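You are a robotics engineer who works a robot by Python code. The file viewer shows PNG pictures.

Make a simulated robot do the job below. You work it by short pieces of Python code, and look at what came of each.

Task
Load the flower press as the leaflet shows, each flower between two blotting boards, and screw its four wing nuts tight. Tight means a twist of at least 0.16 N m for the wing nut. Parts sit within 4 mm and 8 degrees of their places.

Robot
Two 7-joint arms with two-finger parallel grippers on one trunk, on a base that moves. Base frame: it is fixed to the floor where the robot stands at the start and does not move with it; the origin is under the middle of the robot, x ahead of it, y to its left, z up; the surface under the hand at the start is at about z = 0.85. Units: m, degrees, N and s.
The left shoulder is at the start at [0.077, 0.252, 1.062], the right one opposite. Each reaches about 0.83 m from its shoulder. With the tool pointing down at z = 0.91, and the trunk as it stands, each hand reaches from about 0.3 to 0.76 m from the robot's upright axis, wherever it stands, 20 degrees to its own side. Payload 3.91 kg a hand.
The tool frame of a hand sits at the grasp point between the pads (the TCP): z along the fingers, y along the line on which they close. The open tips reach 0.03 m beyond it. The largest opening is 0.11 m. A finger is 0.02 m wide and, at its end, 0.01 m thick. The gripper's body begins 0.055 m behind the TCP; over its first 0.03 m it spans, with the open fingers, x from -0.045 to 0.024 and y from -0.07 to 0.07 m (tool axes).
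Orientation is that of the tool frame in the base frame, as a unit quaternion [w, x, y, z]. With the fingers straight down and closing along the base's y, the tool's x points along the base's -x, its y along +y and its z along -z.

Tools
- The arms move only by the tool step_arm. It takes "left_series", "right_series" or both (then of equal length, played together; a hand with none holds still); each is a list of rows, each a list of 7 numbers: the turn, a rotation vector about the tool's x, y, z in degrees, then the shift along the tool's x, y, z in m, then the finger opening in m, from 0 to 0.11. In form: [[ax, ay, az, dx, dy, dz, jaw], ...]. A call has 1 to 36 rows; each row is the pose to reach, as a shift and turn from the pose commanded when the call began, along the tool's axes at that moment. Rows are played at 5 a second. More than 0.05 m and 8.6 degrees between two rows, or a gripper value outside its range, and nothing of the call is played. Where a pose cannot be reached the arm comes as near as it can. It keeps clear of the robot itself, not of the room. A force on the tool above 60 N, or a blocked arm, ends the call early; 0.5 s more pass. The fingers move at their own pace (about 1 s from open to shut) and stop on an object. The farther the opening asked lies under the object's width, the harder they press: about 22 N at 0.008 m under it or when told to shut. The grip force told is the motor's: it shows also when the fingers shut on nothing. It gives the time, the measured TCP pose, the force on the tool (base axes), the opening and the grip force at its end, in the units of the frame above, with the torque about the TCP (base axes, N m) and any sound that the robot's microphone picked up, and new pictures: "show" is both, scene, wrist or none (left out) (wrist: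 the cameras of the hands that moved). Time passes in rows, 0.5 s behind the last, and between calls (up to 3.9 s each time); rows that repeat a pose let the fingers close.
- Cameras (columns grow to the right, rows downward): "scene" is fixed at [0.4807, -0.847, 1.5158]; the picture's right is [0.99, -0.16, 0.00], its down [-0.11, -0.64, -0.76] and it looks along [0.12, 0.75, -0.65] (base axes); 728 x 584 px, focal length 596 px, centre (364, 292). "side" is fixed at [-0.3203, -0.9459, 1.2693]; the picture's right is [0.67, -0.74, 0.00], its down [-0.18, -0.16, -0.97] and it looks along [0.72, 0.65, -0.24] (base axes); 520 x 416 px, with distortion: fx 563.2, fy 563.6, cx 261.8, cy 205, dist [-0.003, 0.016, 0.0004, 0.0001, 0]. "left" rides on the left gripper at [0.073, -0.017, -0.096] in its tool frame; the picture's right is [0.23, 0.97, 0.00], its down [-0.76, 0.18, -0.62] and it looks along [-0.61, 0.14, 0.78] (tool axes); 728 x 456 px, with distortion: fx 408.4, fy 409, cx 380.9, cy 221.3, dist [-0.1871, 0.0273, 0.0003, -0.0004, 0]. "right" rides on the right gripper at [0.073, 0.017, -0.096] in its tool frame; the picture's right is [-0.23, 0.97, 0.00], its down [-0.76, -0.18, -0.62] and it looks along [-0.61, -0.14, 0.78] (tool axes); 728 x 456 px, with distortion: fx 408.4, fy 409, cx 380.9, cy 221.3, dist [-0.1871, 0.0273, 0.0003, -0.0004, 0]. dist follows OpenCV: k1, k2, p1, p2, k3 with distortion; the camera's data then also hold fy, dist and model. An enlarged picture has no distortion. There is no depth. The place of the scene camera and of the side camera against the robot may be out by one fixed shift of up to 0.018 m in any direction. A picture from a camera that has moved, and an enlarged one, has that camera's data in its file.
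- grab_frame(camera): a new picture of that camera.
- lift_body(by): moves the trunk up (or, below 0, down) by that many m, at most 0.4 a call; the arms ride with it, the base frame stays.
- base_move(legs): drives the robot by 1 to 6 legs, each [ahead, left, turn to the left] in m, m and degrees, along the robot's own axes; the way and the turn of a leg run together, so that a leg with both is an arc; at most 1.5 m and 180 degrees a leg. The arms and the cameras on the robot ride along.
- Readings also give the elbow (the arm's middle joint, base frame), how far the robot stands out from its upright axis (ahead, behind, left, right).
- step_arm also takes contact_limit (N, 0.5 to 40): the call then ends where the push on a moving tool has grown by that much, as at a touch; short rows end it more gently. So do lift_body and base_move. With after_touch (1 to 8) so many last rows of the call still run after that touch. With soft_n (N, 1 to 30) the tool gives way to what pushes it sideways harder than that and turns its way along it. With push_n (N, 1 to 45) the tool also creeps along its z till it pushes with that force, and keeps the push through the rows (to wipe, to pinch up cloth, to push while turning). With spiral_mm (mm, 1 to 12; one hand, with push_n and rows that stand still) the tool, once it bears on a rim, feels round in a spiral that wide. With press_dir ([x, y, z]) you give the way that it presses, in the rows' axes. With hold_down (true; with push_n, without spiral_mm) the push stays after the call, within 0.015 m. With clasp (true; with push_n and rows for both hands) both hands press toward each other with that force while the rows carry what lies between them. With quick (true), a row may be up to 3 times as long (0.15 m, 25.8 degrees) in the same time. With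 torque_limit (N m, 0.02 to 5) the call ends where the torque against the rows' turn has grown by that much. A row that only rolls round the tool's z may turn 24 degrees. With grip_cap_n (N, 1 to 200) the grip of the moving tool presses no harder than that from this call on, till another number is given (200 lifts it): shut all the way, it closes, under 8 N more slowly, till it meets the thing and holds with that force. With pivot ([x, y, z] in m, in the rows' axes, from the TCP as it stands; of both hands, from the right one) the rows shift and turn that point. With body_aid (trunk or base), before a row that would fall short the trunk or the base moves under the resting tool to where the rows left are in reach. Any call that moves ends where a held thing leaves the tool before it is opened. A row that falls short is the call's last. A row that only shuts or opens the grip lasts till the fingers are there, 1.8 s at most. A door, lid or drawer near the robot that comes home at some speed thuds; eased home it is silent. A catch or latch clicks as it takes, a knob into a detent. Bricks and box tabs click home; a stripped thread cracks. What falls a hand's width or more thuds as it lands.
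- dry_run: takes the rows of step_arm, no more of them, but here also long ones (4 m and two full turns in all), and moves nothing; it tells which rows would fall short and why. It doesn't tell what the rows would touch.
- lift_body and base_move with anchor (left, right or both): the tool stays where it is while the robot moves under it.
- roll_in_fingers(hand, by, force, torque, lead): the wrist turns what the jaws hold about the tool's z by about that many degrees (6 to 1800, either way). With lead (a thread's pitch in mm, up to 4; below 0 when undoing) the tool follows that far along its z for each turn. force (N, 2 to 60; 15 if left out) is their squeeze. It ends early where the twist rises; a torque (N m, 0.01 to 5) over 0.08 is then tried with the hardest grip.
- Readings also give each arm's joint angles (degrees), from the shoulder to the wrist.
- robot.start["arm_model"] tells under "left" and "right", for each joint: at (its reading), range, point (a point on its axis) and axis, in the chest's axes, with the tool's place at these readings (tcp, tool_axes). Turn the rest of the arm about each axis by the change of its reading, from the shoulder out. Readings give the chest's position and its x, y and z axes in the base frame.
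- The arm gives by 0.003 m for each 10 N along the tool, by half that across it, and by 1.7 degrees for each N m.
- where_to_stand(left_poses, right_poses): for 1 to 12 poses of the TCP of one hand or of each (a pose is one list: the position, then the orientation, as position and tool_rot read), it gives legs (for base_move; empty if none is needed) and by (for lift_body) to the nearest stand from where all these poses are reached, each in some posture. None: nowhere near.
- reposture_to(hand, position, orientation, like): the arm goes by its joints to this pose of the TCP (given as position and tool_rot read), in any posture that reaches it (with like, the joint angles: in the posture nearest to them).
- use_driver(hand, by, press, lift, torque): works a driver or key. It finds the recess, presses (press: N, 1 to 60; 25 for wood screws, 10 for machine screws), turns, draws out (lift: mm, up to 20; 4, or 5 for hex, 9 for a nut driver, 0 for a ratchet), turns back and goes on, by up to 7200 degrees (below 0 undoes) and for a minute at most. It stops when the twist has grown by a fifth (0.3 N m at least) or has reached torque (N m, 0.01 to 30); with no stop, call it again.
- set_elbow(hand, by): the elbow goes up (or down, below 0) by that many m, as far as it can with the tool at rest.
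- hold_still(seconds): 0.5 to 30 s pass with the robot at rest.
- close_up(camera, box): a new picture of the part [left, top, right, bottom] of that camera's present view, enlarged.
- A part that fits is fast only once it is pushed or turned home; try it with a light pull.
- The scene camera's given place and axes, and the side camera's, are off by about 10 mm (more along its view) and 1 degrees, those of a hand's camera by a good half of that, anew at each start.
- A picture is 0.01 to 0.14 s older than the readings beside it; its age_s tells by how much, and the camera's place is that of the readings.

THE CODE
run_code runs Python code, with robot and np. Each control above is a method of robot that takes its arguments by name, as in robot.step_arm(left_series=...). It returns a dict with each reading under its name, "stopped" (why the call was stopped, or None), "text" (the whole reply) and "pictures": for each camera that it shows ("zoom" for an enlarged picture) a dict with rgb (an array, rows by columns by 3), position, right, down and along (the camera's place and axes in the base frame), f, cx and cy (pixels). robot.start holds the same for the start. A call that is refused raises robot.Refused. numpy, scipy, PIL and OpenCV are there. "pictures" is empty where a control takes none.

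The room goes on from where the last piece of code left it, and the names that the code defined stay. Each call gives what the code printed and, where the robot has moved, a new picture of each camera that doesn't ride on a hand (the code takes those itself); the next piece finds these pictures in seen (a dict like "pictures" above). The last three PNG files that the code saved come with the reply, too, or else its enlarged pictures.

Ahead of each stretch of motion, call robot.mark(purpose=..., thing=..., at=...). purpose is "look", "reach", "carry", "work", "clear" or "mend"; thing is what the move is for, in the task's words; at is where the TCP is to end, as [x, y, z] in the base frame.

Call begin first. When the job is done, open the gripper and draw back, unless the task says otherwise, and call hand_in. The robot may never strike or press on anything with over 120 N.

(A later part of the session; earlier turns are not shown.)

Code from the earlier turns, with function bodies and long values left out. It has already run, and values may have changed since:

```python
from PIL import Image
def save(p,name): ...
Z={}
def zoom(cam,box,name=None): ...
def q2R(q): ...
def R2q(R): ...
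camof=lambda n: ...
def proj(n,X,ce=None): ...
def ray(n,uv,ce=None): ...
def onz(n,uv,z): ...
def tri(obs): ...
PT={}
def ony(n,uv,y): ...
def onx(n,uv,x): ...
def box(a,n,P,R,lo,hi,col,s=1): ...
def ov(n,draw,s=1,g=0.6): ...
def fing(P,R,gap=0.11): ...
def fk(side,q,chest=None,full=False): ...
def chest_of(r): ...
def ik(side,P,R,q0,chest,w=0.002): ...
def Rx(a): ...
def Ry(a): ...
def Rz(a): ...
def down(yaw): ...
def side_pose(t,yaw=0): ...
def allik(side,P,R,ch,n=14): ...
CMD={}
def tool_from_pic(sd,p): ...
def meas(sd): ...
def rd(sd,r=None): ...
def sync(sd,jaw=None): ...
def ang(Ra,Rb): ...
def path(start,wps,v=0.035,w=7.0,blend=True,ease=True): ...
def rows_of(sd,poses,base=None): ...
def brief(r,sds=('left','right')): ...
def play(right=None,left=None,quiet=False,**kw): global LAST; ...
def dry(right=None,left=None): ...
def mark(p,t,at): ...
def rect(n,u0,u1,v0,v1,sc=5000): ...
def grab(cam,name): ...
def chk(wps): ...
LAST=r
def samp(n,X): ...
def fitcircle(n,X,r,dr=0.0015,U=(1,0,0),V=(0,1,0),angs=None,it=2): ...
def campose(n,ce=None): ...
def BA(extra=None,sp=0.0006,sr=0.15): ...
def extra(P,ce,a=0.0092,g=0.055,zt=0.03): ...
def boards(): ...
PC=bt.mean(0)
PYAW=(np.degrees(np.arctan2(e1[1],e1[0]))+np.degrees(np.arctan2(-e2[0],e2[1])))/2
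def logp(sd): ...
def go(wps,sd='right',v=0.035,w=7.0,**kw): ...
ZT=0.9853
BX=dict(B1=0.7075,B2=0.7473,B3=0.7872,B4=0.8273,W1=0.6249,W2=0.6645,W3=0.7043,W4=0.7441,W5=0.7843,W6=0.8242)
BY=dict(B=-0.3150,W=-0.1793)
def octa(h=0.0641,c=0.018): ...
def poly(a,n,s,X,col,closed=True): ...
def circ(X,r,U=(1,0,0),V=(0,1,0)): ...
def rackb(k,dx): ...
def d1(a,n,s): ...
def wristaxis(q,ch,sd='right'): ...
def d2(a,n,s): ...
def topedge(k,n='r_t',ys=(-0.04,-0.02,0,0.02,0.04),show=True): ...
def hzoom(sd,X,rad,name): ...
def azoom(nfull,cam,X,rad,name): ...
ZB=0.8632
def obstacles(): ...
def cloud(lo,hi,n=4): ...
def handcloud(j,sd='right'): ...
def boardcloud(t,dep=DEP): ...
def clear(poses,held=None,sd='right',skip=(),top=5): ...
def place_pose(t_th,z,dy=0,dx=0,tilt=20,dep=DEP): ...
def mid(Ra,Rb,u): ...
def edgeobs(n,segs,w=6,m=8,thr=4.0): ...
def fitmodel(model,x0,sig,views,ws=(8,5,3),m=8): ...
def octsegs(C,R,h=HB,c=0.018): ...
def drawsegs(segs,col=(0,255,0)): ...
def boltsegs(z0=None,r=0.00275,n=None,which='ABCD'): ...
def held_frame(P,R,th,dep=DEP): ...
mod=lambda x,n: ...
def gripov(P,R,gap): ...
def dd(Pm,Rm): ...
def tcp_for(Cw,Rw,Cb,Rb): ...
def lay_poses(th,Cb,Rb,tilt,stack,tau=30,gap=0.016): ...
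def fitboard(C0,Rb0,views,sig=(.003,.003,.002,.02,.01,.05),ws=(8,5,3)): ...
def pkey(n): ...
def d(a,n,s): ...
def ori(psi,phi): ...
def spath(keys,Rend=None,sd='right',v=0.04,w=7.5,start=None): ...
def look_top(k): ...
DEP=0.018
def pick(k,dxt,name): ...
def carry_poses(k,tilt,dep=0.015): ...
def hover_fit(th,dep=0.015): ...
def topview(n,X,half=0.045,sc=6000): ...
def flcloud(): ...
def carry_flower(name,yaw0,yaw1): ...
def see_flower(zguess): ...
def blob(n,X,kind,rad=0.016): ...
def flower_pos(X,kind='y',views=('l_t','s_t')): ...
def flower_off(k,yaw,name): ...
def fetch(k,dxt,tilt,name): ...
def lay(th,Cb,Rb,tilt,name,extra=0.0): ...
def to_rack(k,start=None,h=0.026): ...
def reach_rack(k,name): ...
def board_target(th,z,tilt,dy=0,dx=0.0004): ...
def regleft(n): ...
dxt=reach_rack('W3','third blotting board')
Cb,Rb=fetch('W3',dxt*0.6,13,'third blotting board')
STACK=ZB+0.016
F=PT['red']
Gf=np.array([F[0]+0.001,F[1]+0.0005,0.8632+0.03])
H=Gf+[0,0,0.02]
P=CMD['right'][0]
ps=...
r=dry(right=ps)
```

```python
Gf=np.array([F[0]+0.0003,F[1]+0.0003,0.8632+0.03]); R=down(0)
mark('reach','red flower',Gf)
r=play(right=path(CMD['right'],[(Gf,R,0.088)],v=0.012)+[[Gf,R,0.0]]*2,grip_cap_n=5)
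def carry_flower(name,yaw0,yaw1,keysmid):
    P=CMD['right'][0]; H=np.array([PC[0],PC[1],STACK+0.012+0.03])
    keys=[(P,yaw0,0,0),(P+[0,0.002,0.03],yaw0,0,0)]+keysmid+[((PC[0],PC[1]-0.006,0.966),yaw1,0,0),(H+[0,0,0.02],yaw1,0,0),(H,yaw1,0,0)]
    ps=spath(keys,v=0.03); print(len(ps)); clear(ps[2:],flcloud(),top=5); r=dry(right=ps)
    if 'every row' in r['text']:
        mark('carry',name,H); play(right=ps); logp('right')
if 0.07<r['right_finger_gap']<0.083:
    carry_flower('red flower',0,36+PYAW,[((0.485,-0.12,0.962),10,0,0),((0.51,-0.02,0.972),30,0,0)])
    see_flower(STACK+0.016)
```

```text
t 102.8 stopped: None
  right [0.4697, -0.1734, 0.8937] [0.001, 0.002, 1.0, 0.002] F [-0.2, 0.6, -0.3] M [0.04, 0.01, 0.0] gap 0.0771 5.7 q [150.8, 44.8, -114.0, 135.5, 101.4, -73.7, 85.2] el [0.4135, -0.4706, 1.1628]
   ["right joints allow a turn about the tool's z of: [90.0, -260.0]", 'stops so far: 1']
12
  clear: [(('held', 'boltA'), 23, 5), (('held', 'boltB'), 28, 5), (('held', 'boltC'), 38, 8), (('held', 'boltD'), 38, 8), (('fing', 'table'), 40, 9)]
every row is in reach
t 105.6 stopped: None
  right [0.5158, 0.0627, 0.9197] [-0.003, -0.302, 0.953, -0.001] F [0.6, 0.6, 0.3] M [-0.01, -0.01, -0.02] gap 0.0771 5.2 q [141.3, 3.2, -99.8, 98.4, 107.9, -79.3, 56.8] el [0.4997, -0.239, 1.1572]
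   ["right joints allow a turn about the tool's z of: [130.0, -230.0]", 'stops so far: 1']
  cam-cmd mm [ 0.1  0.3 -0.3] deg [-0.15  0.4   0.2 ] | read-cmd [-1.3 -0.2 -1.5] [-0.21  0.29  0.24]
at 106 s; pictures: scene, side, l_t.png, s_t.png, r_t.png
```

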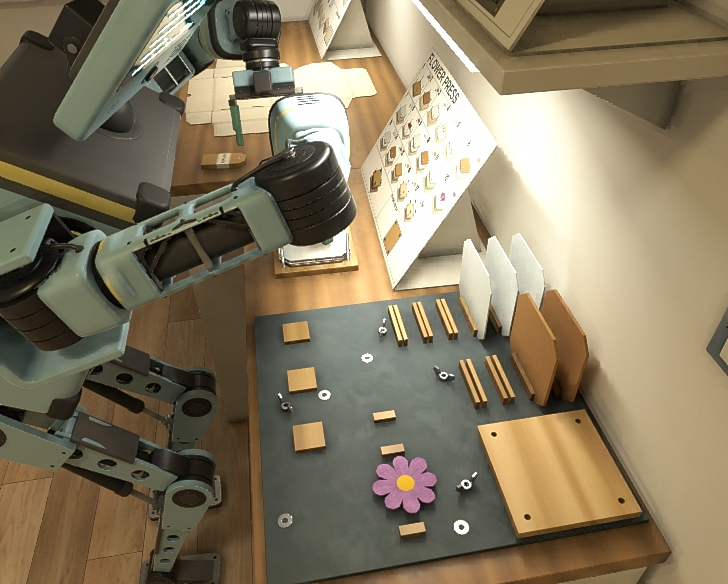

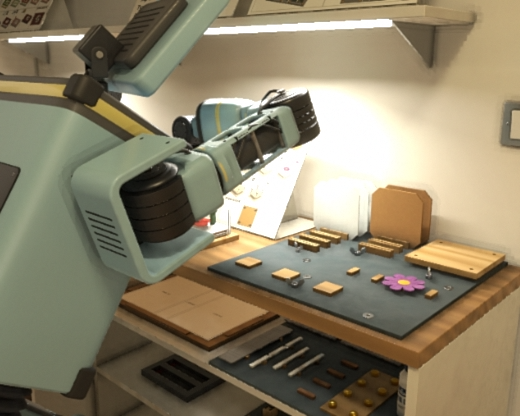

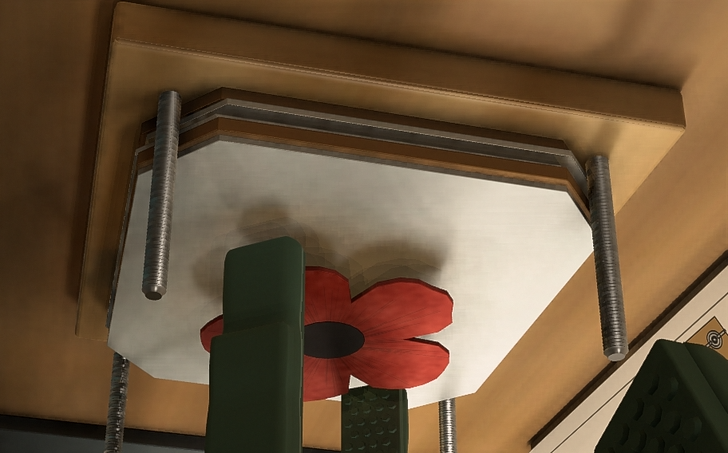

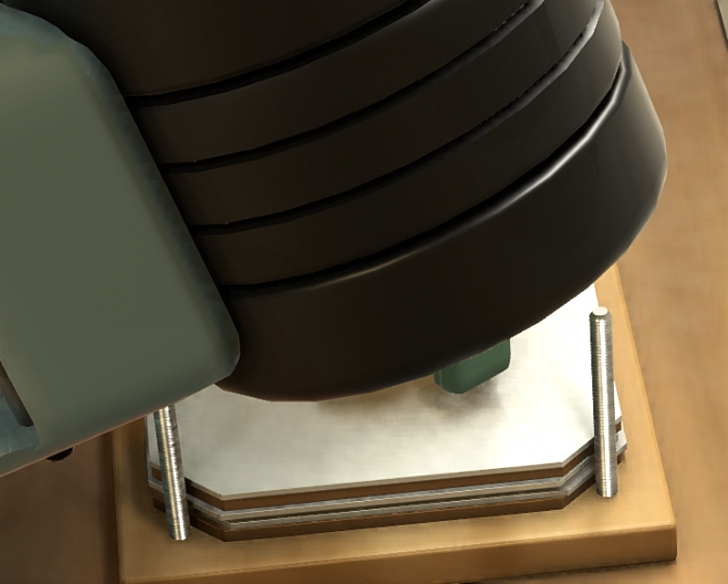

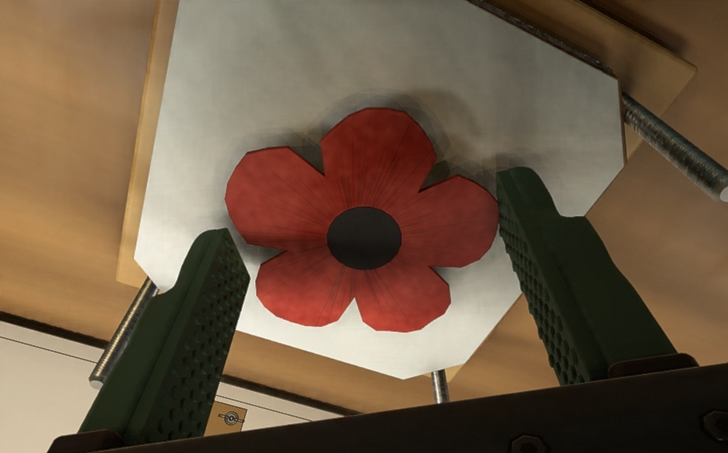

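```python
X0=np.array([PC[0],PC[1],STACK+0.016])
Xr,rr,_=fitcircle('r_t',onz('r_t',(364,238),X0[2]),0.0108); Xl,rl,_=fitcircle('l_t',onz('l_t',(331,339),X0[2]),0.0108,angs=range(-115,125,5))
Y=tri({'r_t':proj('r_t',Xr),'l_t':proj('l_t',Xl)}); print(Xr,rr,Xl,rl,Y,(Y-X0)*1e3)
def set_flower(Y,name):
    P,R,j=CMD['right']; T=np.array([P[0]+PC[0]-Y[0],P[1]+PC[1]-Y[1],STACK+0.03+0.0022])
    mark('carry',name,T); play(right=path(CMD['right'],[(T,R,0)],v=0.004)); logp('right')
if np.abs(Y-X0).max()<0.004:
    set_flower(Y,'red flower'); see_flower(STACK+0.005)
```

```text
[0.518  0.0631 0.8952] 0.010826194752769401 [0.5164 0.0629 0.8952] 0.011008553402550499 [0.5169 0.063  0.8956] [-0.1874  0.0986  0.4132]
t 106.7 stopped: None
  right [0.5169, 0.0629, 0.9111] [-0.003, -0.3, 0.954, -0.001] F [0.4, 0.0, 0.3] M [-0.04, 0.0, -0.03] gap 0.0771 5.8 q [141.6, 3.0, -101.2, 98.8, 107.9, -77.8, 56.9] el [0.4989, -0.2409, 1.1596]
   ["right joints allow a turn about the tool's z of: [130.0, -230.0]", 'stops so far: 1']
  cam-cmd mm [ 0.1 -1.3 -1. ] deg [-0.14  0.33  0.15] | read-cmd [-0.4  0.1 -0.3] [-0.21  0.29 -0.01]
at 107 s; pictures: scene, side, l_t.png, s_t.png, r_t.png
```

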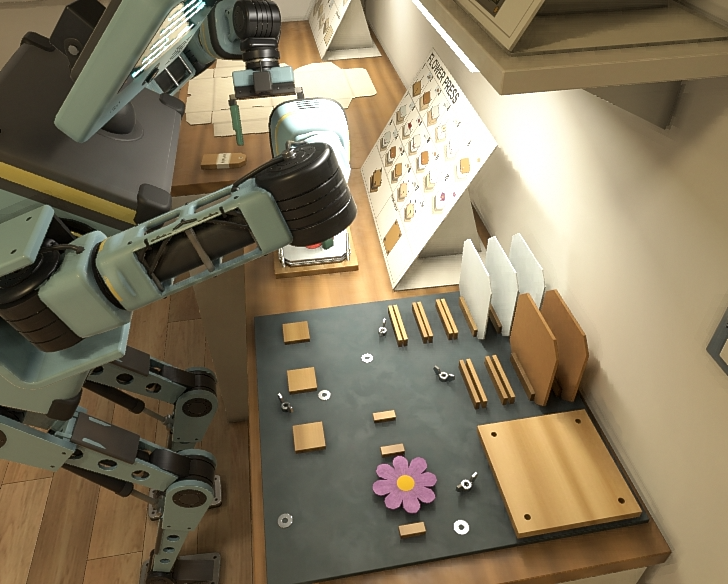

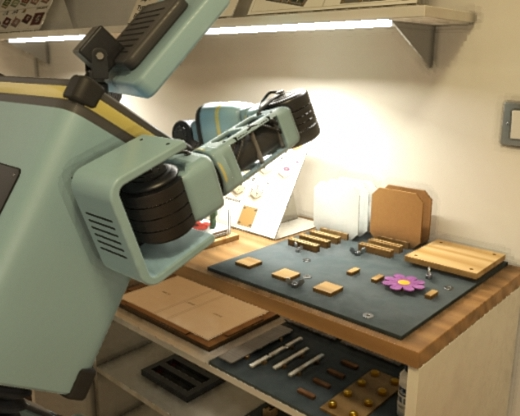

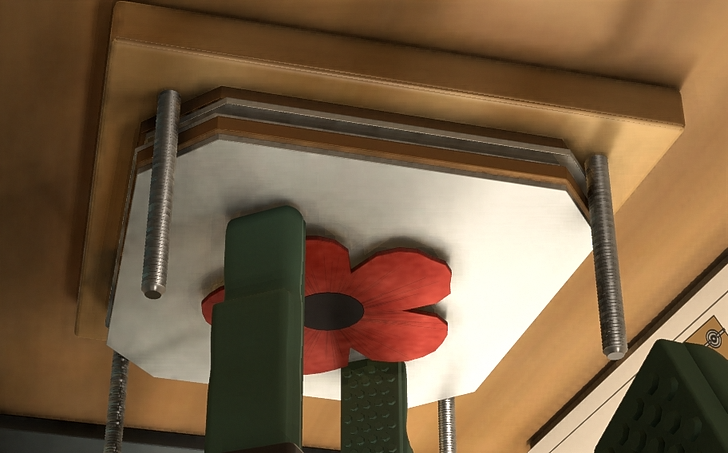

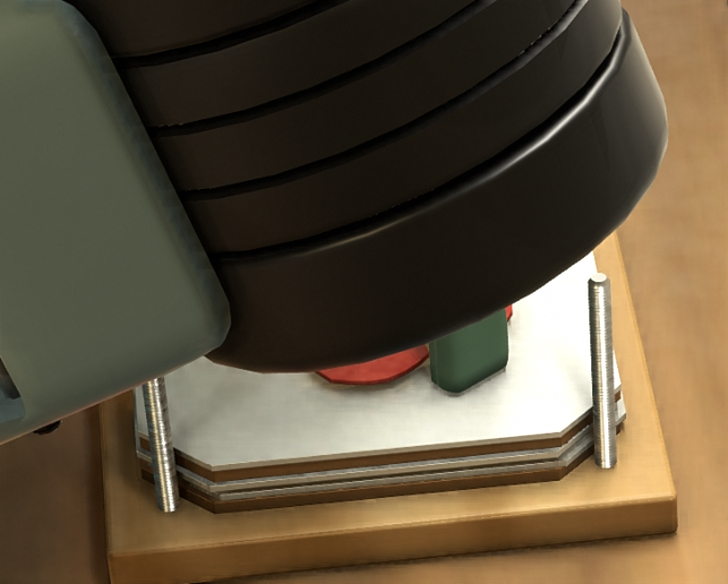

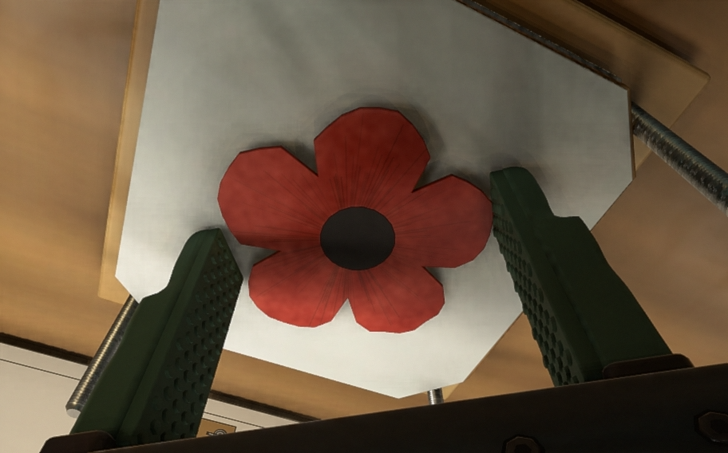

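```python
def flower_off(k,yaw,name):
    P,R,_=CMD['right']; g=LAST['right_finger_gap']
    G=np.array([BX[k]+0.0035,BY[k[0]],ZT+0.03-DEP+0.026])
    mark('clear',name,P+[0,0,0.07])
    ps=[[P,R,g+0.006],[P+[0,0,0.0003],R,g+0.011],[P+[0,0,0.003],R,g+0.011],[P+[0,0,0.012],R,g+0.011]]
    U=ps[-1][0]
    keys=[(U,yaw,0,0),((U[0]+0.003,U[1]-0.01,0.968),yaw+(90-yaw)*0.1,0,0.07),((0.56,-0.08,1.01),yaw+(90-yaw)*0.65,0,0.04),((G[0]-0.07,-0.175,1.03),90,0,0.024),(G,90.3,0,0.024)]
    ps2=spath(keys,start=ps[-1]); clear(ps2,top=5); r=dry(right=ps+ps2)
    if 'every row' in r['text']:
        play(right=ps+ps2,grip_cap_n=200); logp('right')
flower_off('W4',36+PYAW,'red flower')
zoom('left',[340,70,540,220],'l_t')
X,r_,_=fitcircle('l_t',np.array([PC[0],PC[1],STACK+0.0028]),0.0108,dr=0.003); print('red off',(X-PC)[:2]*1e3,r_)
dxt=look_top('W4')
```

```text
clear: [(('fing', 'W4'), 10, 11), (('fing', 'W5'), 14, 11), (('fing', 'boltB'), 24, 0), (('fing', 'boltD'), 30, 0), (('body', 'leaf'), 51, 11)]
every row is in reach
t 111.1 stopped: None
  right [0.747, -0.1785, 1.023] [0.002, 0.711, -0.703, -0.003] F [0.2, -1.4, 0.9] M [-0.01, -0.02, -0.01] gap 0.0244 0.2 q [138.9, 20.1, -91.6, 56.7, 100.8, -101.8, -53.0] el [0.4908, -0.3361, 1.1448]
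   ["right joints allow a turn about the tool's z of: [230.0, -120.0]", 'stops so far: 1']
  cam-cmd mm [ 0.7 -1.   0.8] deg [-0.09  0.37  0.14] | read-cmd [-0.6  0.8 -0.3] [0.08 0.41 0.35]
red off [-0.5951 -0.4902] 0.010975005017862055
  edge [4.8 4.6 4.5 4.4 4.3] board minus tool axis 0.5
at 111 s; pictures: scene, side, l_t.png, r_t.png
```

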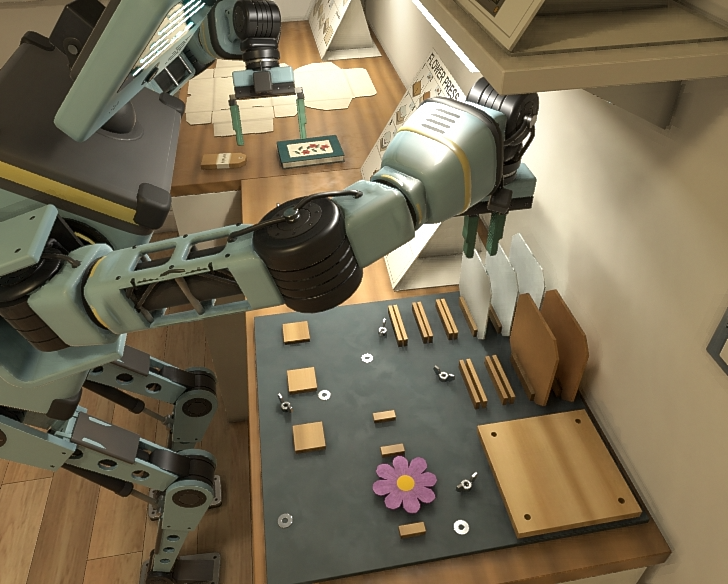

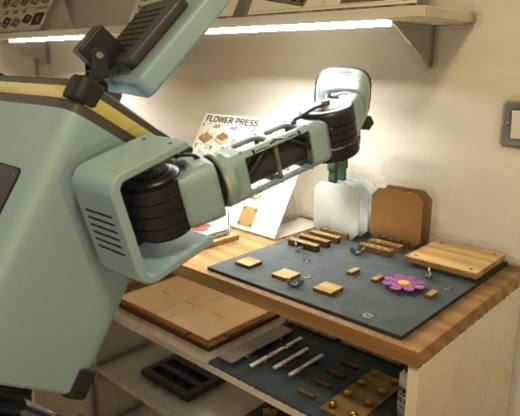

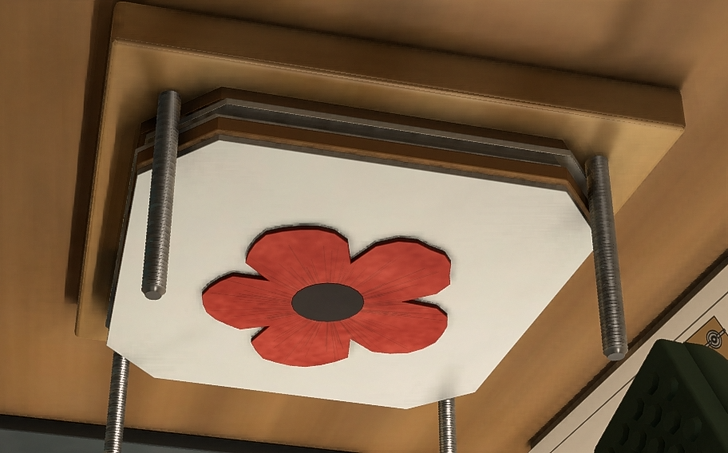

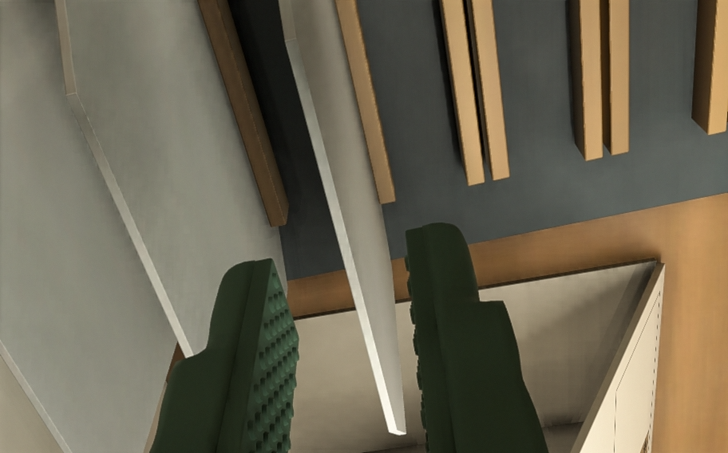

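```python
Cb,Rb=fetch('W4',0.0,13,'fourth blotting board')
```

```text
t 112.7 stopped: None
  right [0.7465, -0.1793, 0.9976] [0.002, 0.709, -0.705, 0.001] F [0.8, 0.3, 0.4] M [-0.03, -0.02, 0.0] gap 0.0008 22.7 q [137.0, 21.4, -93.4, 59.6, 100.7, -98.6, -51.7] el [0.4933, -0.345, 1.1377]
   ["right joints allow a turn about the tool's z of: [230.0, -120.0]", 'stops so far: 1']
  clear: [(('held', 'railsW'), 10, 0), (('held', 'boltC'), 10, 20), (('held', 'boltD'), 10, 20), (('held', 'stuff'), 17, 1), (('held', 'boltA'), 21, 16), (('held', 'boltB'), 24, 16)]
every row is in reach
t 117.7 stopped: None
  right [0.5151, -0.0108, 0.9622] [0.004, 0.008, 0.783, 0.622] F [0.3, 0.0, -0.4] M [0.02, 0.02, -0.01] gap 0.0008 21.6 q [114.7, 50.4, -91.2, 127.2, 129.6, -15.7, 40.6] el [0.4151, -0.4908, 1.0252]
   ["right joints allow a turn about the tool's z of: [160.0, -230.0]", 'stops so far: 1']
  cam-cmd mm [ 0.3 -1.3  0.5] deg [-0.13  0.23 -0.01] | read-cmd [-0.6  0.4 -1.2] [-0.07  0.21  0.07]
  board fit mm [-0.2 -1.1 -0.9] deg [0.38 0.3  0.06] (122, 0.27, 0.93)
[ 0.0002 -0.0001  0.074 ]
at 118 s; pictures: scene, side, s_h1.png, l_h1.png, fit.png
```

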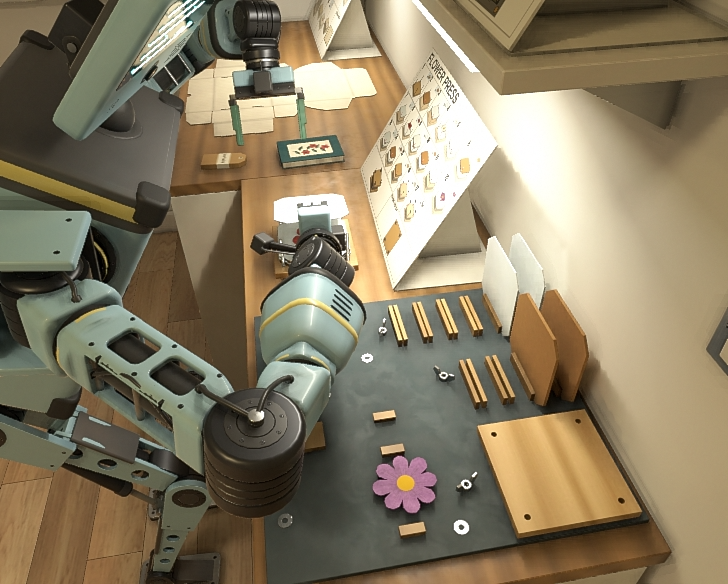

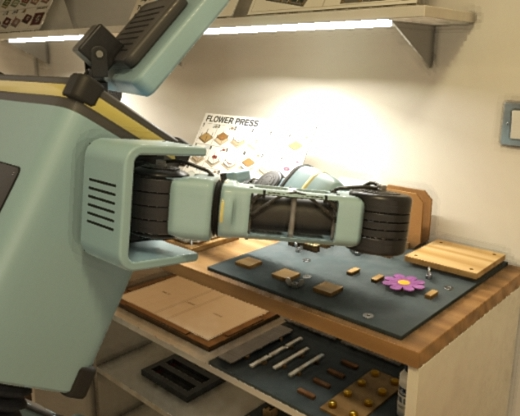

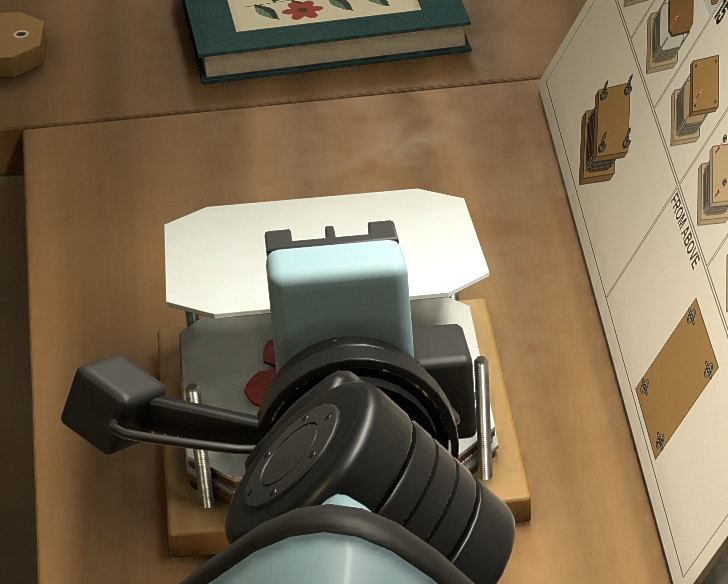

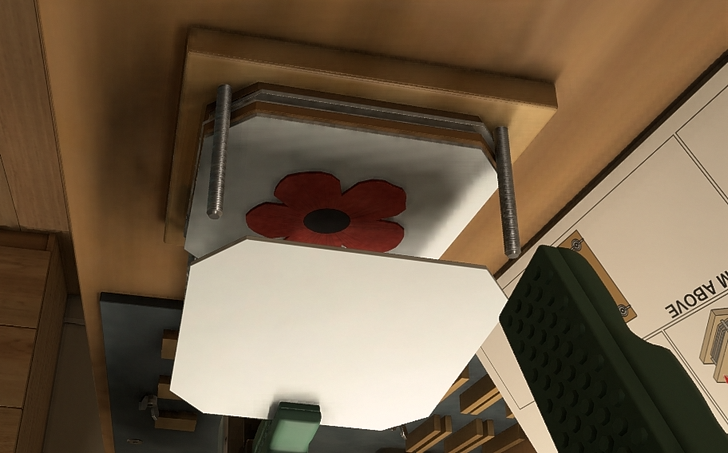

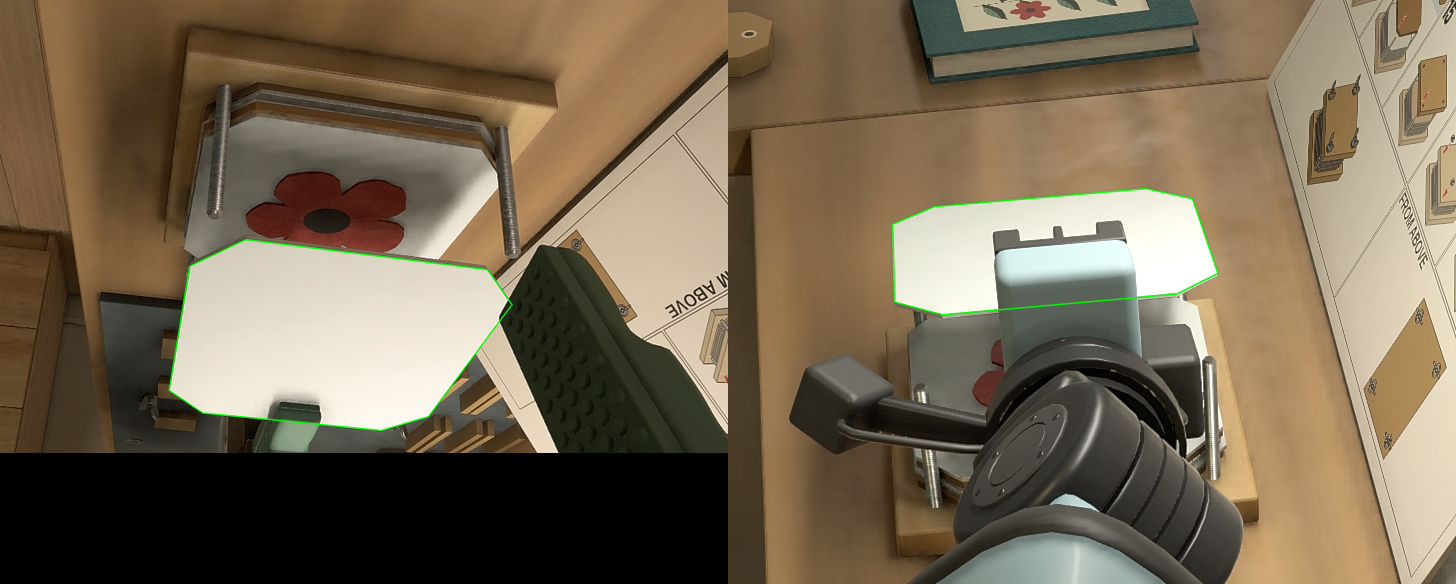

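```python
C1,R1=lay(0.002,Cb,Rb,13,'fourth blotting board',0.002)
zoom('scene',[520,60,728,260],'s_brk'); zoom('side',[380,10,480,90],'d_brk');
```

```text
overlap 19.8 beta 9.0
  clear: [(('body', 'stuff'), 18, 7), (('body', 'table'), 19, 7), (('body', 'mat'), 21, 7)]
t 121.4 stopped: None
  right [0.515, -0.028, 0.9109] [0.005, 0.007, 0.868, 0.496] F [0.1, -0.6, 0.0] M [0.03, -0.01, 0.01] gap 0.0158 0.1 q [137.3, 46.0, -116.1, 127.4, 122.6, -14.9, 52.0] el [0.4279, -0.4707, 1.1021]
   ["right joints allow a turn about the tool's z of: [150.0, -240.0]", 'stops so far: 1']
  cam-cmd mm [-0.1 -1.2 -0. ] deg [-0.04  0.05  0.09] | read-cmd [-0.8 -0.3 -1.2] [-0.13  0.22  0.06]
  board fit mm [-0.3  1.1  0.5] deg [-0.37  0.11 -0.23] (113, 0.22, 0.9)
at 122 s; pictures: scene, side, fit.png, s_brk.png, d_brk.png
```

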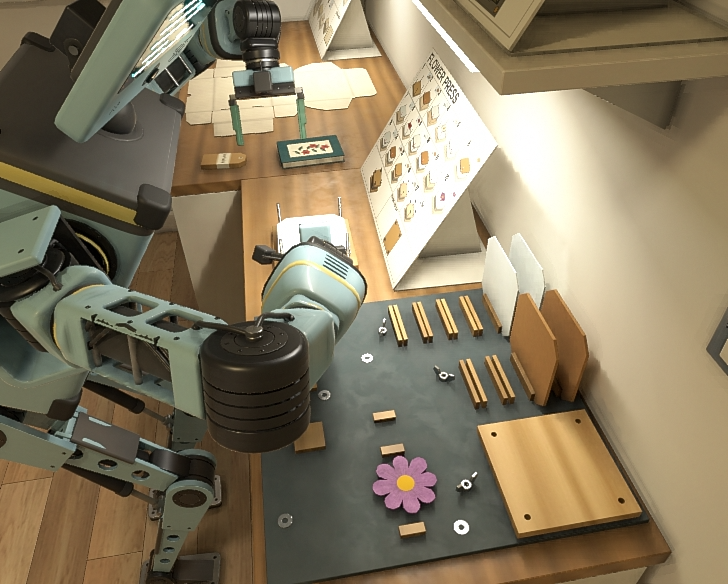

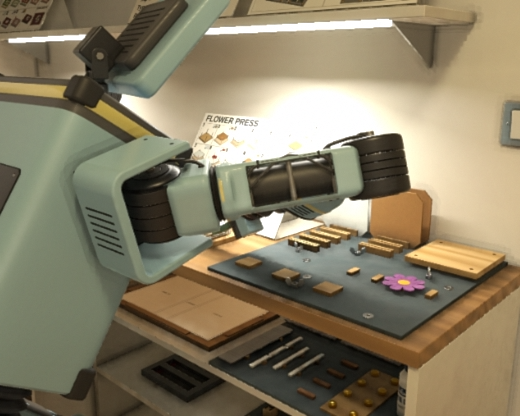

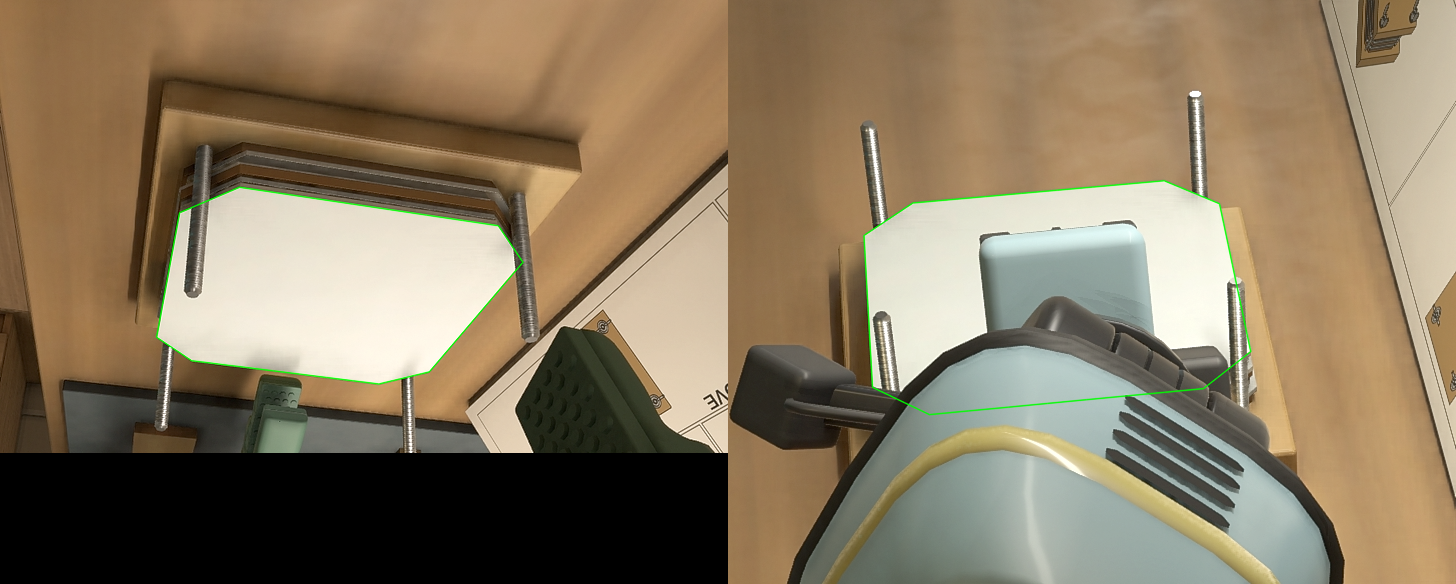

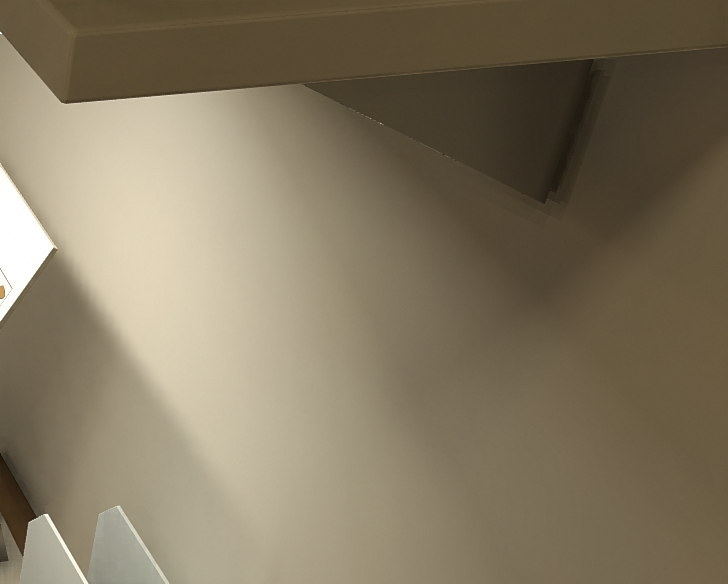

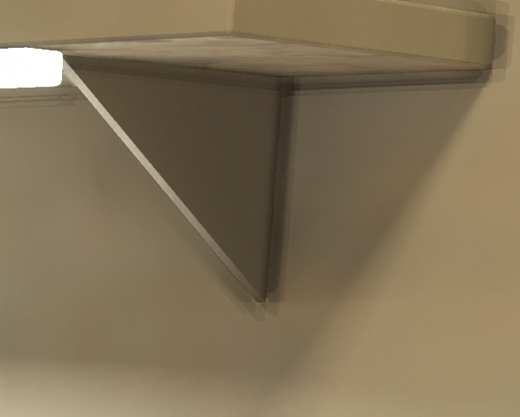

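```python
STACK=ZB+0.020
print(tri({'s_brk':(545,203),'d_brk':(264,300)}),ony('d_brk',(64,57),-0.336),ony('s_brk',(303,85),-0.336))
dxt=reach_rack('B3','third brown card')
```

```text
[ 0.8616 -0.3348  1.2499] [ 0.6867 -0.336   1.338 ] [ 0.7599 -0.336   1.3003]
  clear: [(('fing', 'B3'), 10, 16), (('body', 'wall'), 15, 17), (('fing', 'B4'), 16, 17), (('wrist', 'brk'), 25, 17), (('wrist', 'wall'), 28, 17)]
every row is in reach
t 125.8 stopped: None
  right [0.7876, -0.3163, 1.0233] [0.001, 0.709, -0.705, -0.002] F [0.0, 0.7, -0.4] M [-0.01, -0.01, -0.03] gap 0.0238 0.0 q [140.3, 21.7, -102.1, 33.4, 103.8, -101.0, -79.0] el [0.4855, -0.3454, 1.1499]
   ["right joints allow a turn about the tool's z of: [250.0, -90.0]", 'stops so far: 1']
  cam-cmd mm [-0.4 -1.9  0.3] deg [0.13 0.18 0.04] | read-cmd [-1.1 -1.3  0. ] [0.08 0.24 0.02]
  edge [1.6 1.5 1.4 1.3 1.2] board minus tool axis 0.5
at 126 s; pictures: scene, side, r_t.png
```

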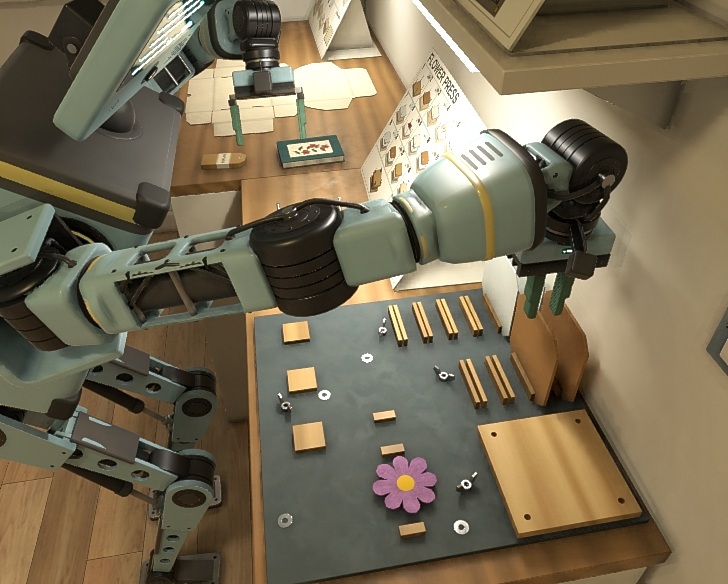

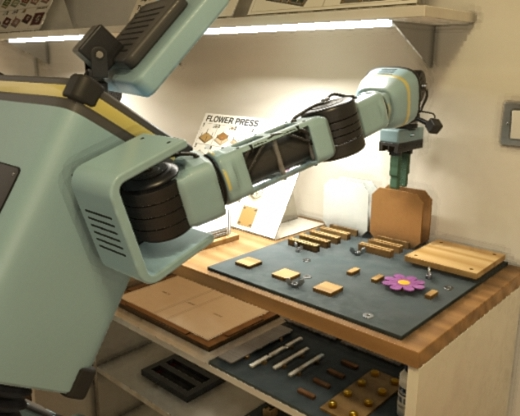

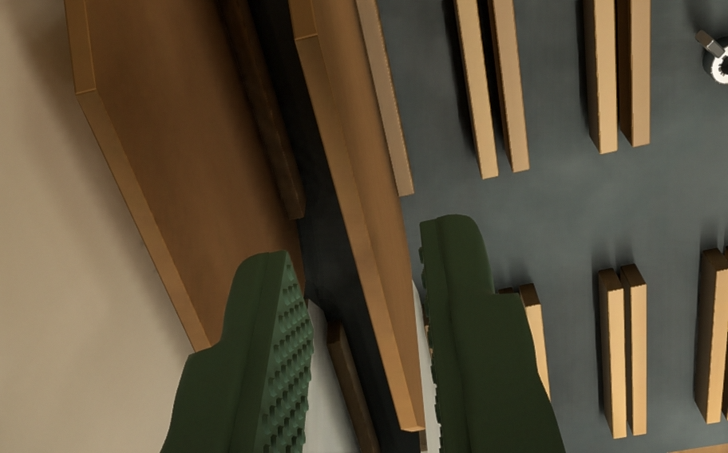

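```python
zoom('scene',[490,200,640,330],'s_g3'); zoom('side',[360,110,450,200],'d_g3'); zoom('right',[420,0,560,130],'r_slot'); Pg3=[a.copy() if hasattr(a,'copy') else a for a in CMD['right']]; Mg3=meas('right')
Cb,Rb=fetch('B3',dxt*0.6,12,'third brown card')
```

```text
t 127.4 stopped: None
  right [0.7884, -0.315, 0.9979] [0.001, 0.709, -0.705, -0.002] F [0.7, 0.2, 0.5] M [-0.03, 0.01, 0.01] gap 0.0032 22.0 q [139.6, 23.8, -105.1, 38.5, 106.0, -97.3, -76.7] el [0.4876, -0.3584, 1.1409]
   ["right joints allow a turn about the tool's z of: [250.0, -90.0]", 'stops so far: 1']
  clear: [(('held', 'railsB'), 9, 0), (('held', 'boltC'), 11, 22), (('held', 'boltD'), 11, 22), (('held', 'W5'), 17, 0), (('held', 'stuff'), 20, 2), (('held', 'lid'), 24, 0)]
every row is in reach
t 132.8 stopped: None
  right [0.5152, -0.0121, 0.9631] [0.005, 0.01, 0.777, 0.63] F [-0.5, 0.2, 0.5] M [-0.02, -0.02, -0.01] gap 0.0032 21.7 q [116.6, 50.7, -93.9, 127.4, 137.9, -13.8, 32.4] el [0.4127, -0.4906, 1.0292]
   ["right joints allow a turn about the tool's z of: [160.0, -230.0]", 'stops so far: 1']
  cam-cmd mm [ 0.2 -1.7  0.3] deg [-0.01  0.31  0.02] | read-cmd [-0.5 -0.6  1.1] [ 0.07  0.28 -0.18]
  board fit mm [ 0.  -1.5 -0.3] deg [ 0.38  0.35 -0.  ] (121, 0.24, 0.89)
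[-0.0001  0.0014  0.0735]
at 133 s; pictures: scene, side, s_h1.png, l_h1.png, fit.png
```

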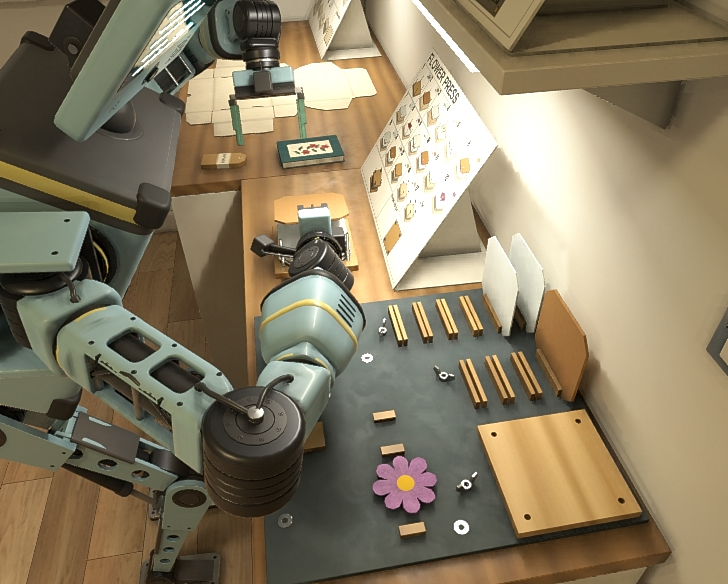

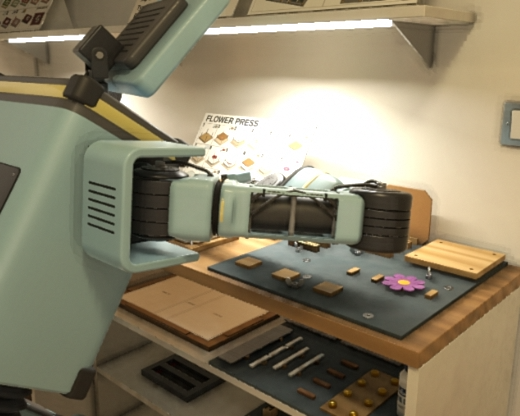

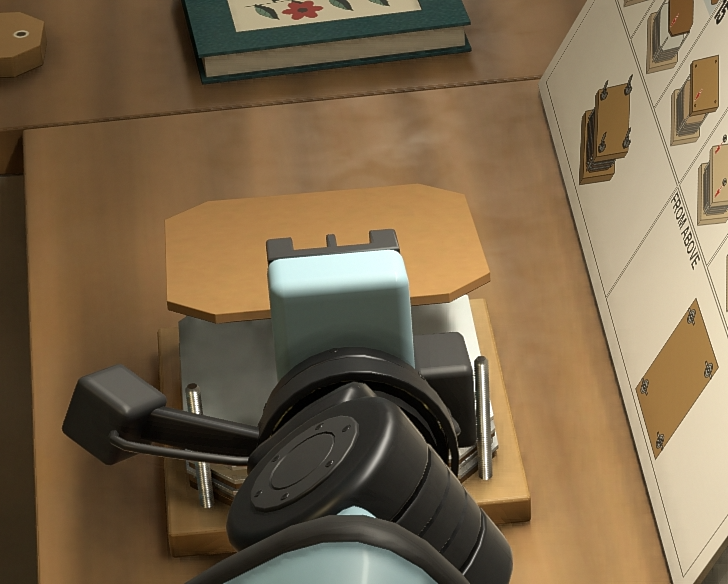

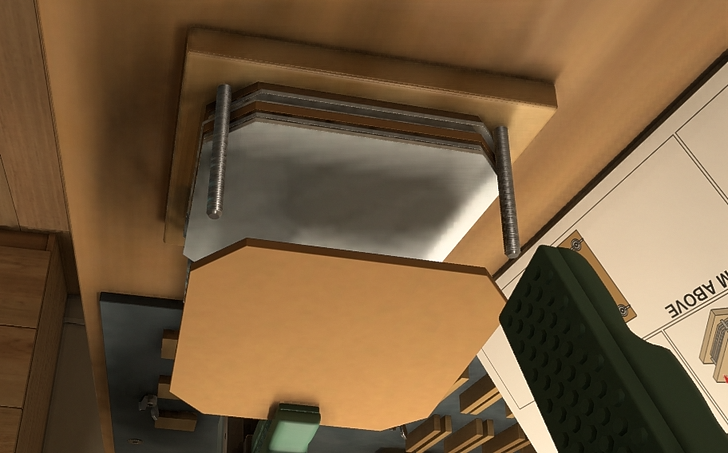

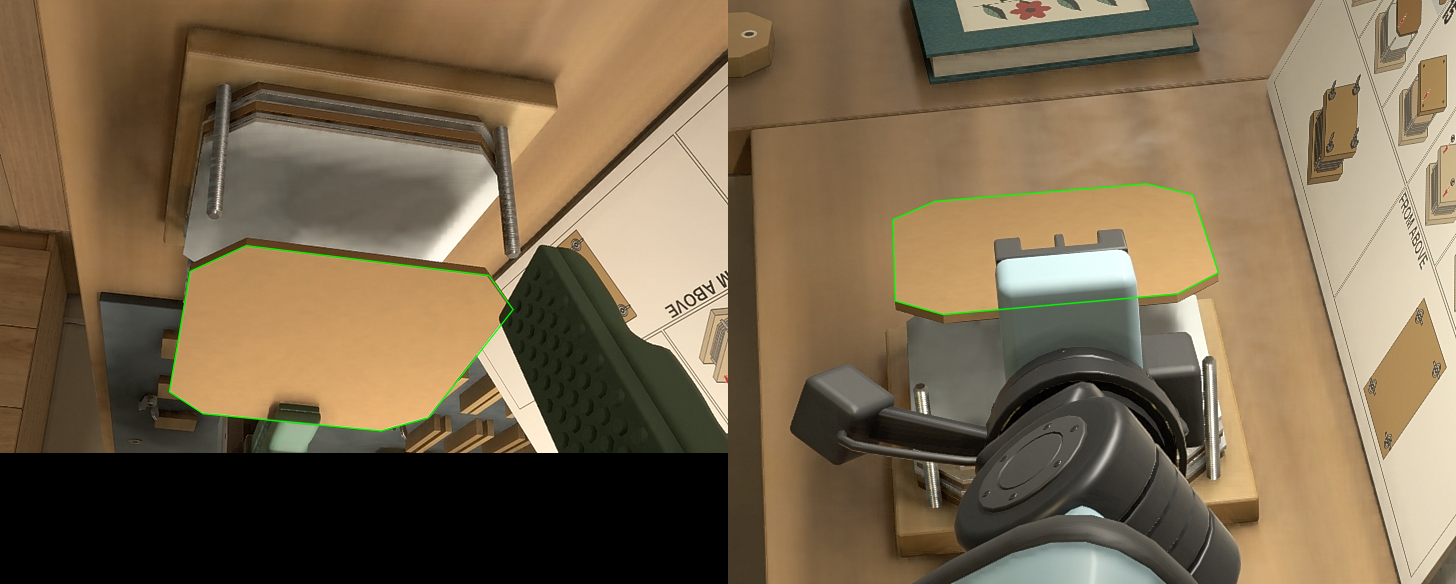

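```python
Cb[2]=0.5*(Cb[2]+0.0752)
C1,R1=lay(0.004,Cb,Rb,12,'third brown card')
def d(a,n,s):
    P,R=Pg3[0]+[-0.0006,-0.0012,0],Pg3[1]; fing(P,R,0.0238)(a,n,s); box(a,n,P,R,(-.022,-.056,-.097),(.022,.056,-.051),(255,255,0),s)
Image.fromarray(np.hstack([ov('s_g3',d,1.0),ov('d_g3',d,584/417)[:584]])).save('o1.png')
Image.fromarray(Z['r_slot']['rgb']).save('o2.png')
```

```text
overlap 19.5 beta 9.0
  clear: [(('body', 'stuff'), 17, 7), (('body', 'table'), 20, 7), (('body', 'mat'), 21, 7)]
t 136.7 stopped: None
  right [0.5151, -0.0292, 0.916] [0.005, 0.007, 0.868, 0.497] F [0.0, 0.2, -0.2] M [-0.01, 0.0, 0.0] gap 0.016 0.1 q [141.8, 44.7, -120.6, 127.5, 133.2, -12.5, 43.2] el [0.4286, -0.4638, 1.1247]
   ["right joints allow a turn about the tool's z of: [150.0, -240.0]", 'stops so far: 1']
  cam-cmd mm [-0.4  1.2 -0.8] deg [-0.1   0.18 -0.15] | read-cmd [-0.6 -1.2 -0.1] [-0.03  0.24 -0.02]
  board fit mm [-0.5  0.1  0.3] deg [-0.34  0.15 -0.18] (111, 0.46, 0.87)
at 137 s; pictures: scene, side, fit.png, o1.png, o2.png
```

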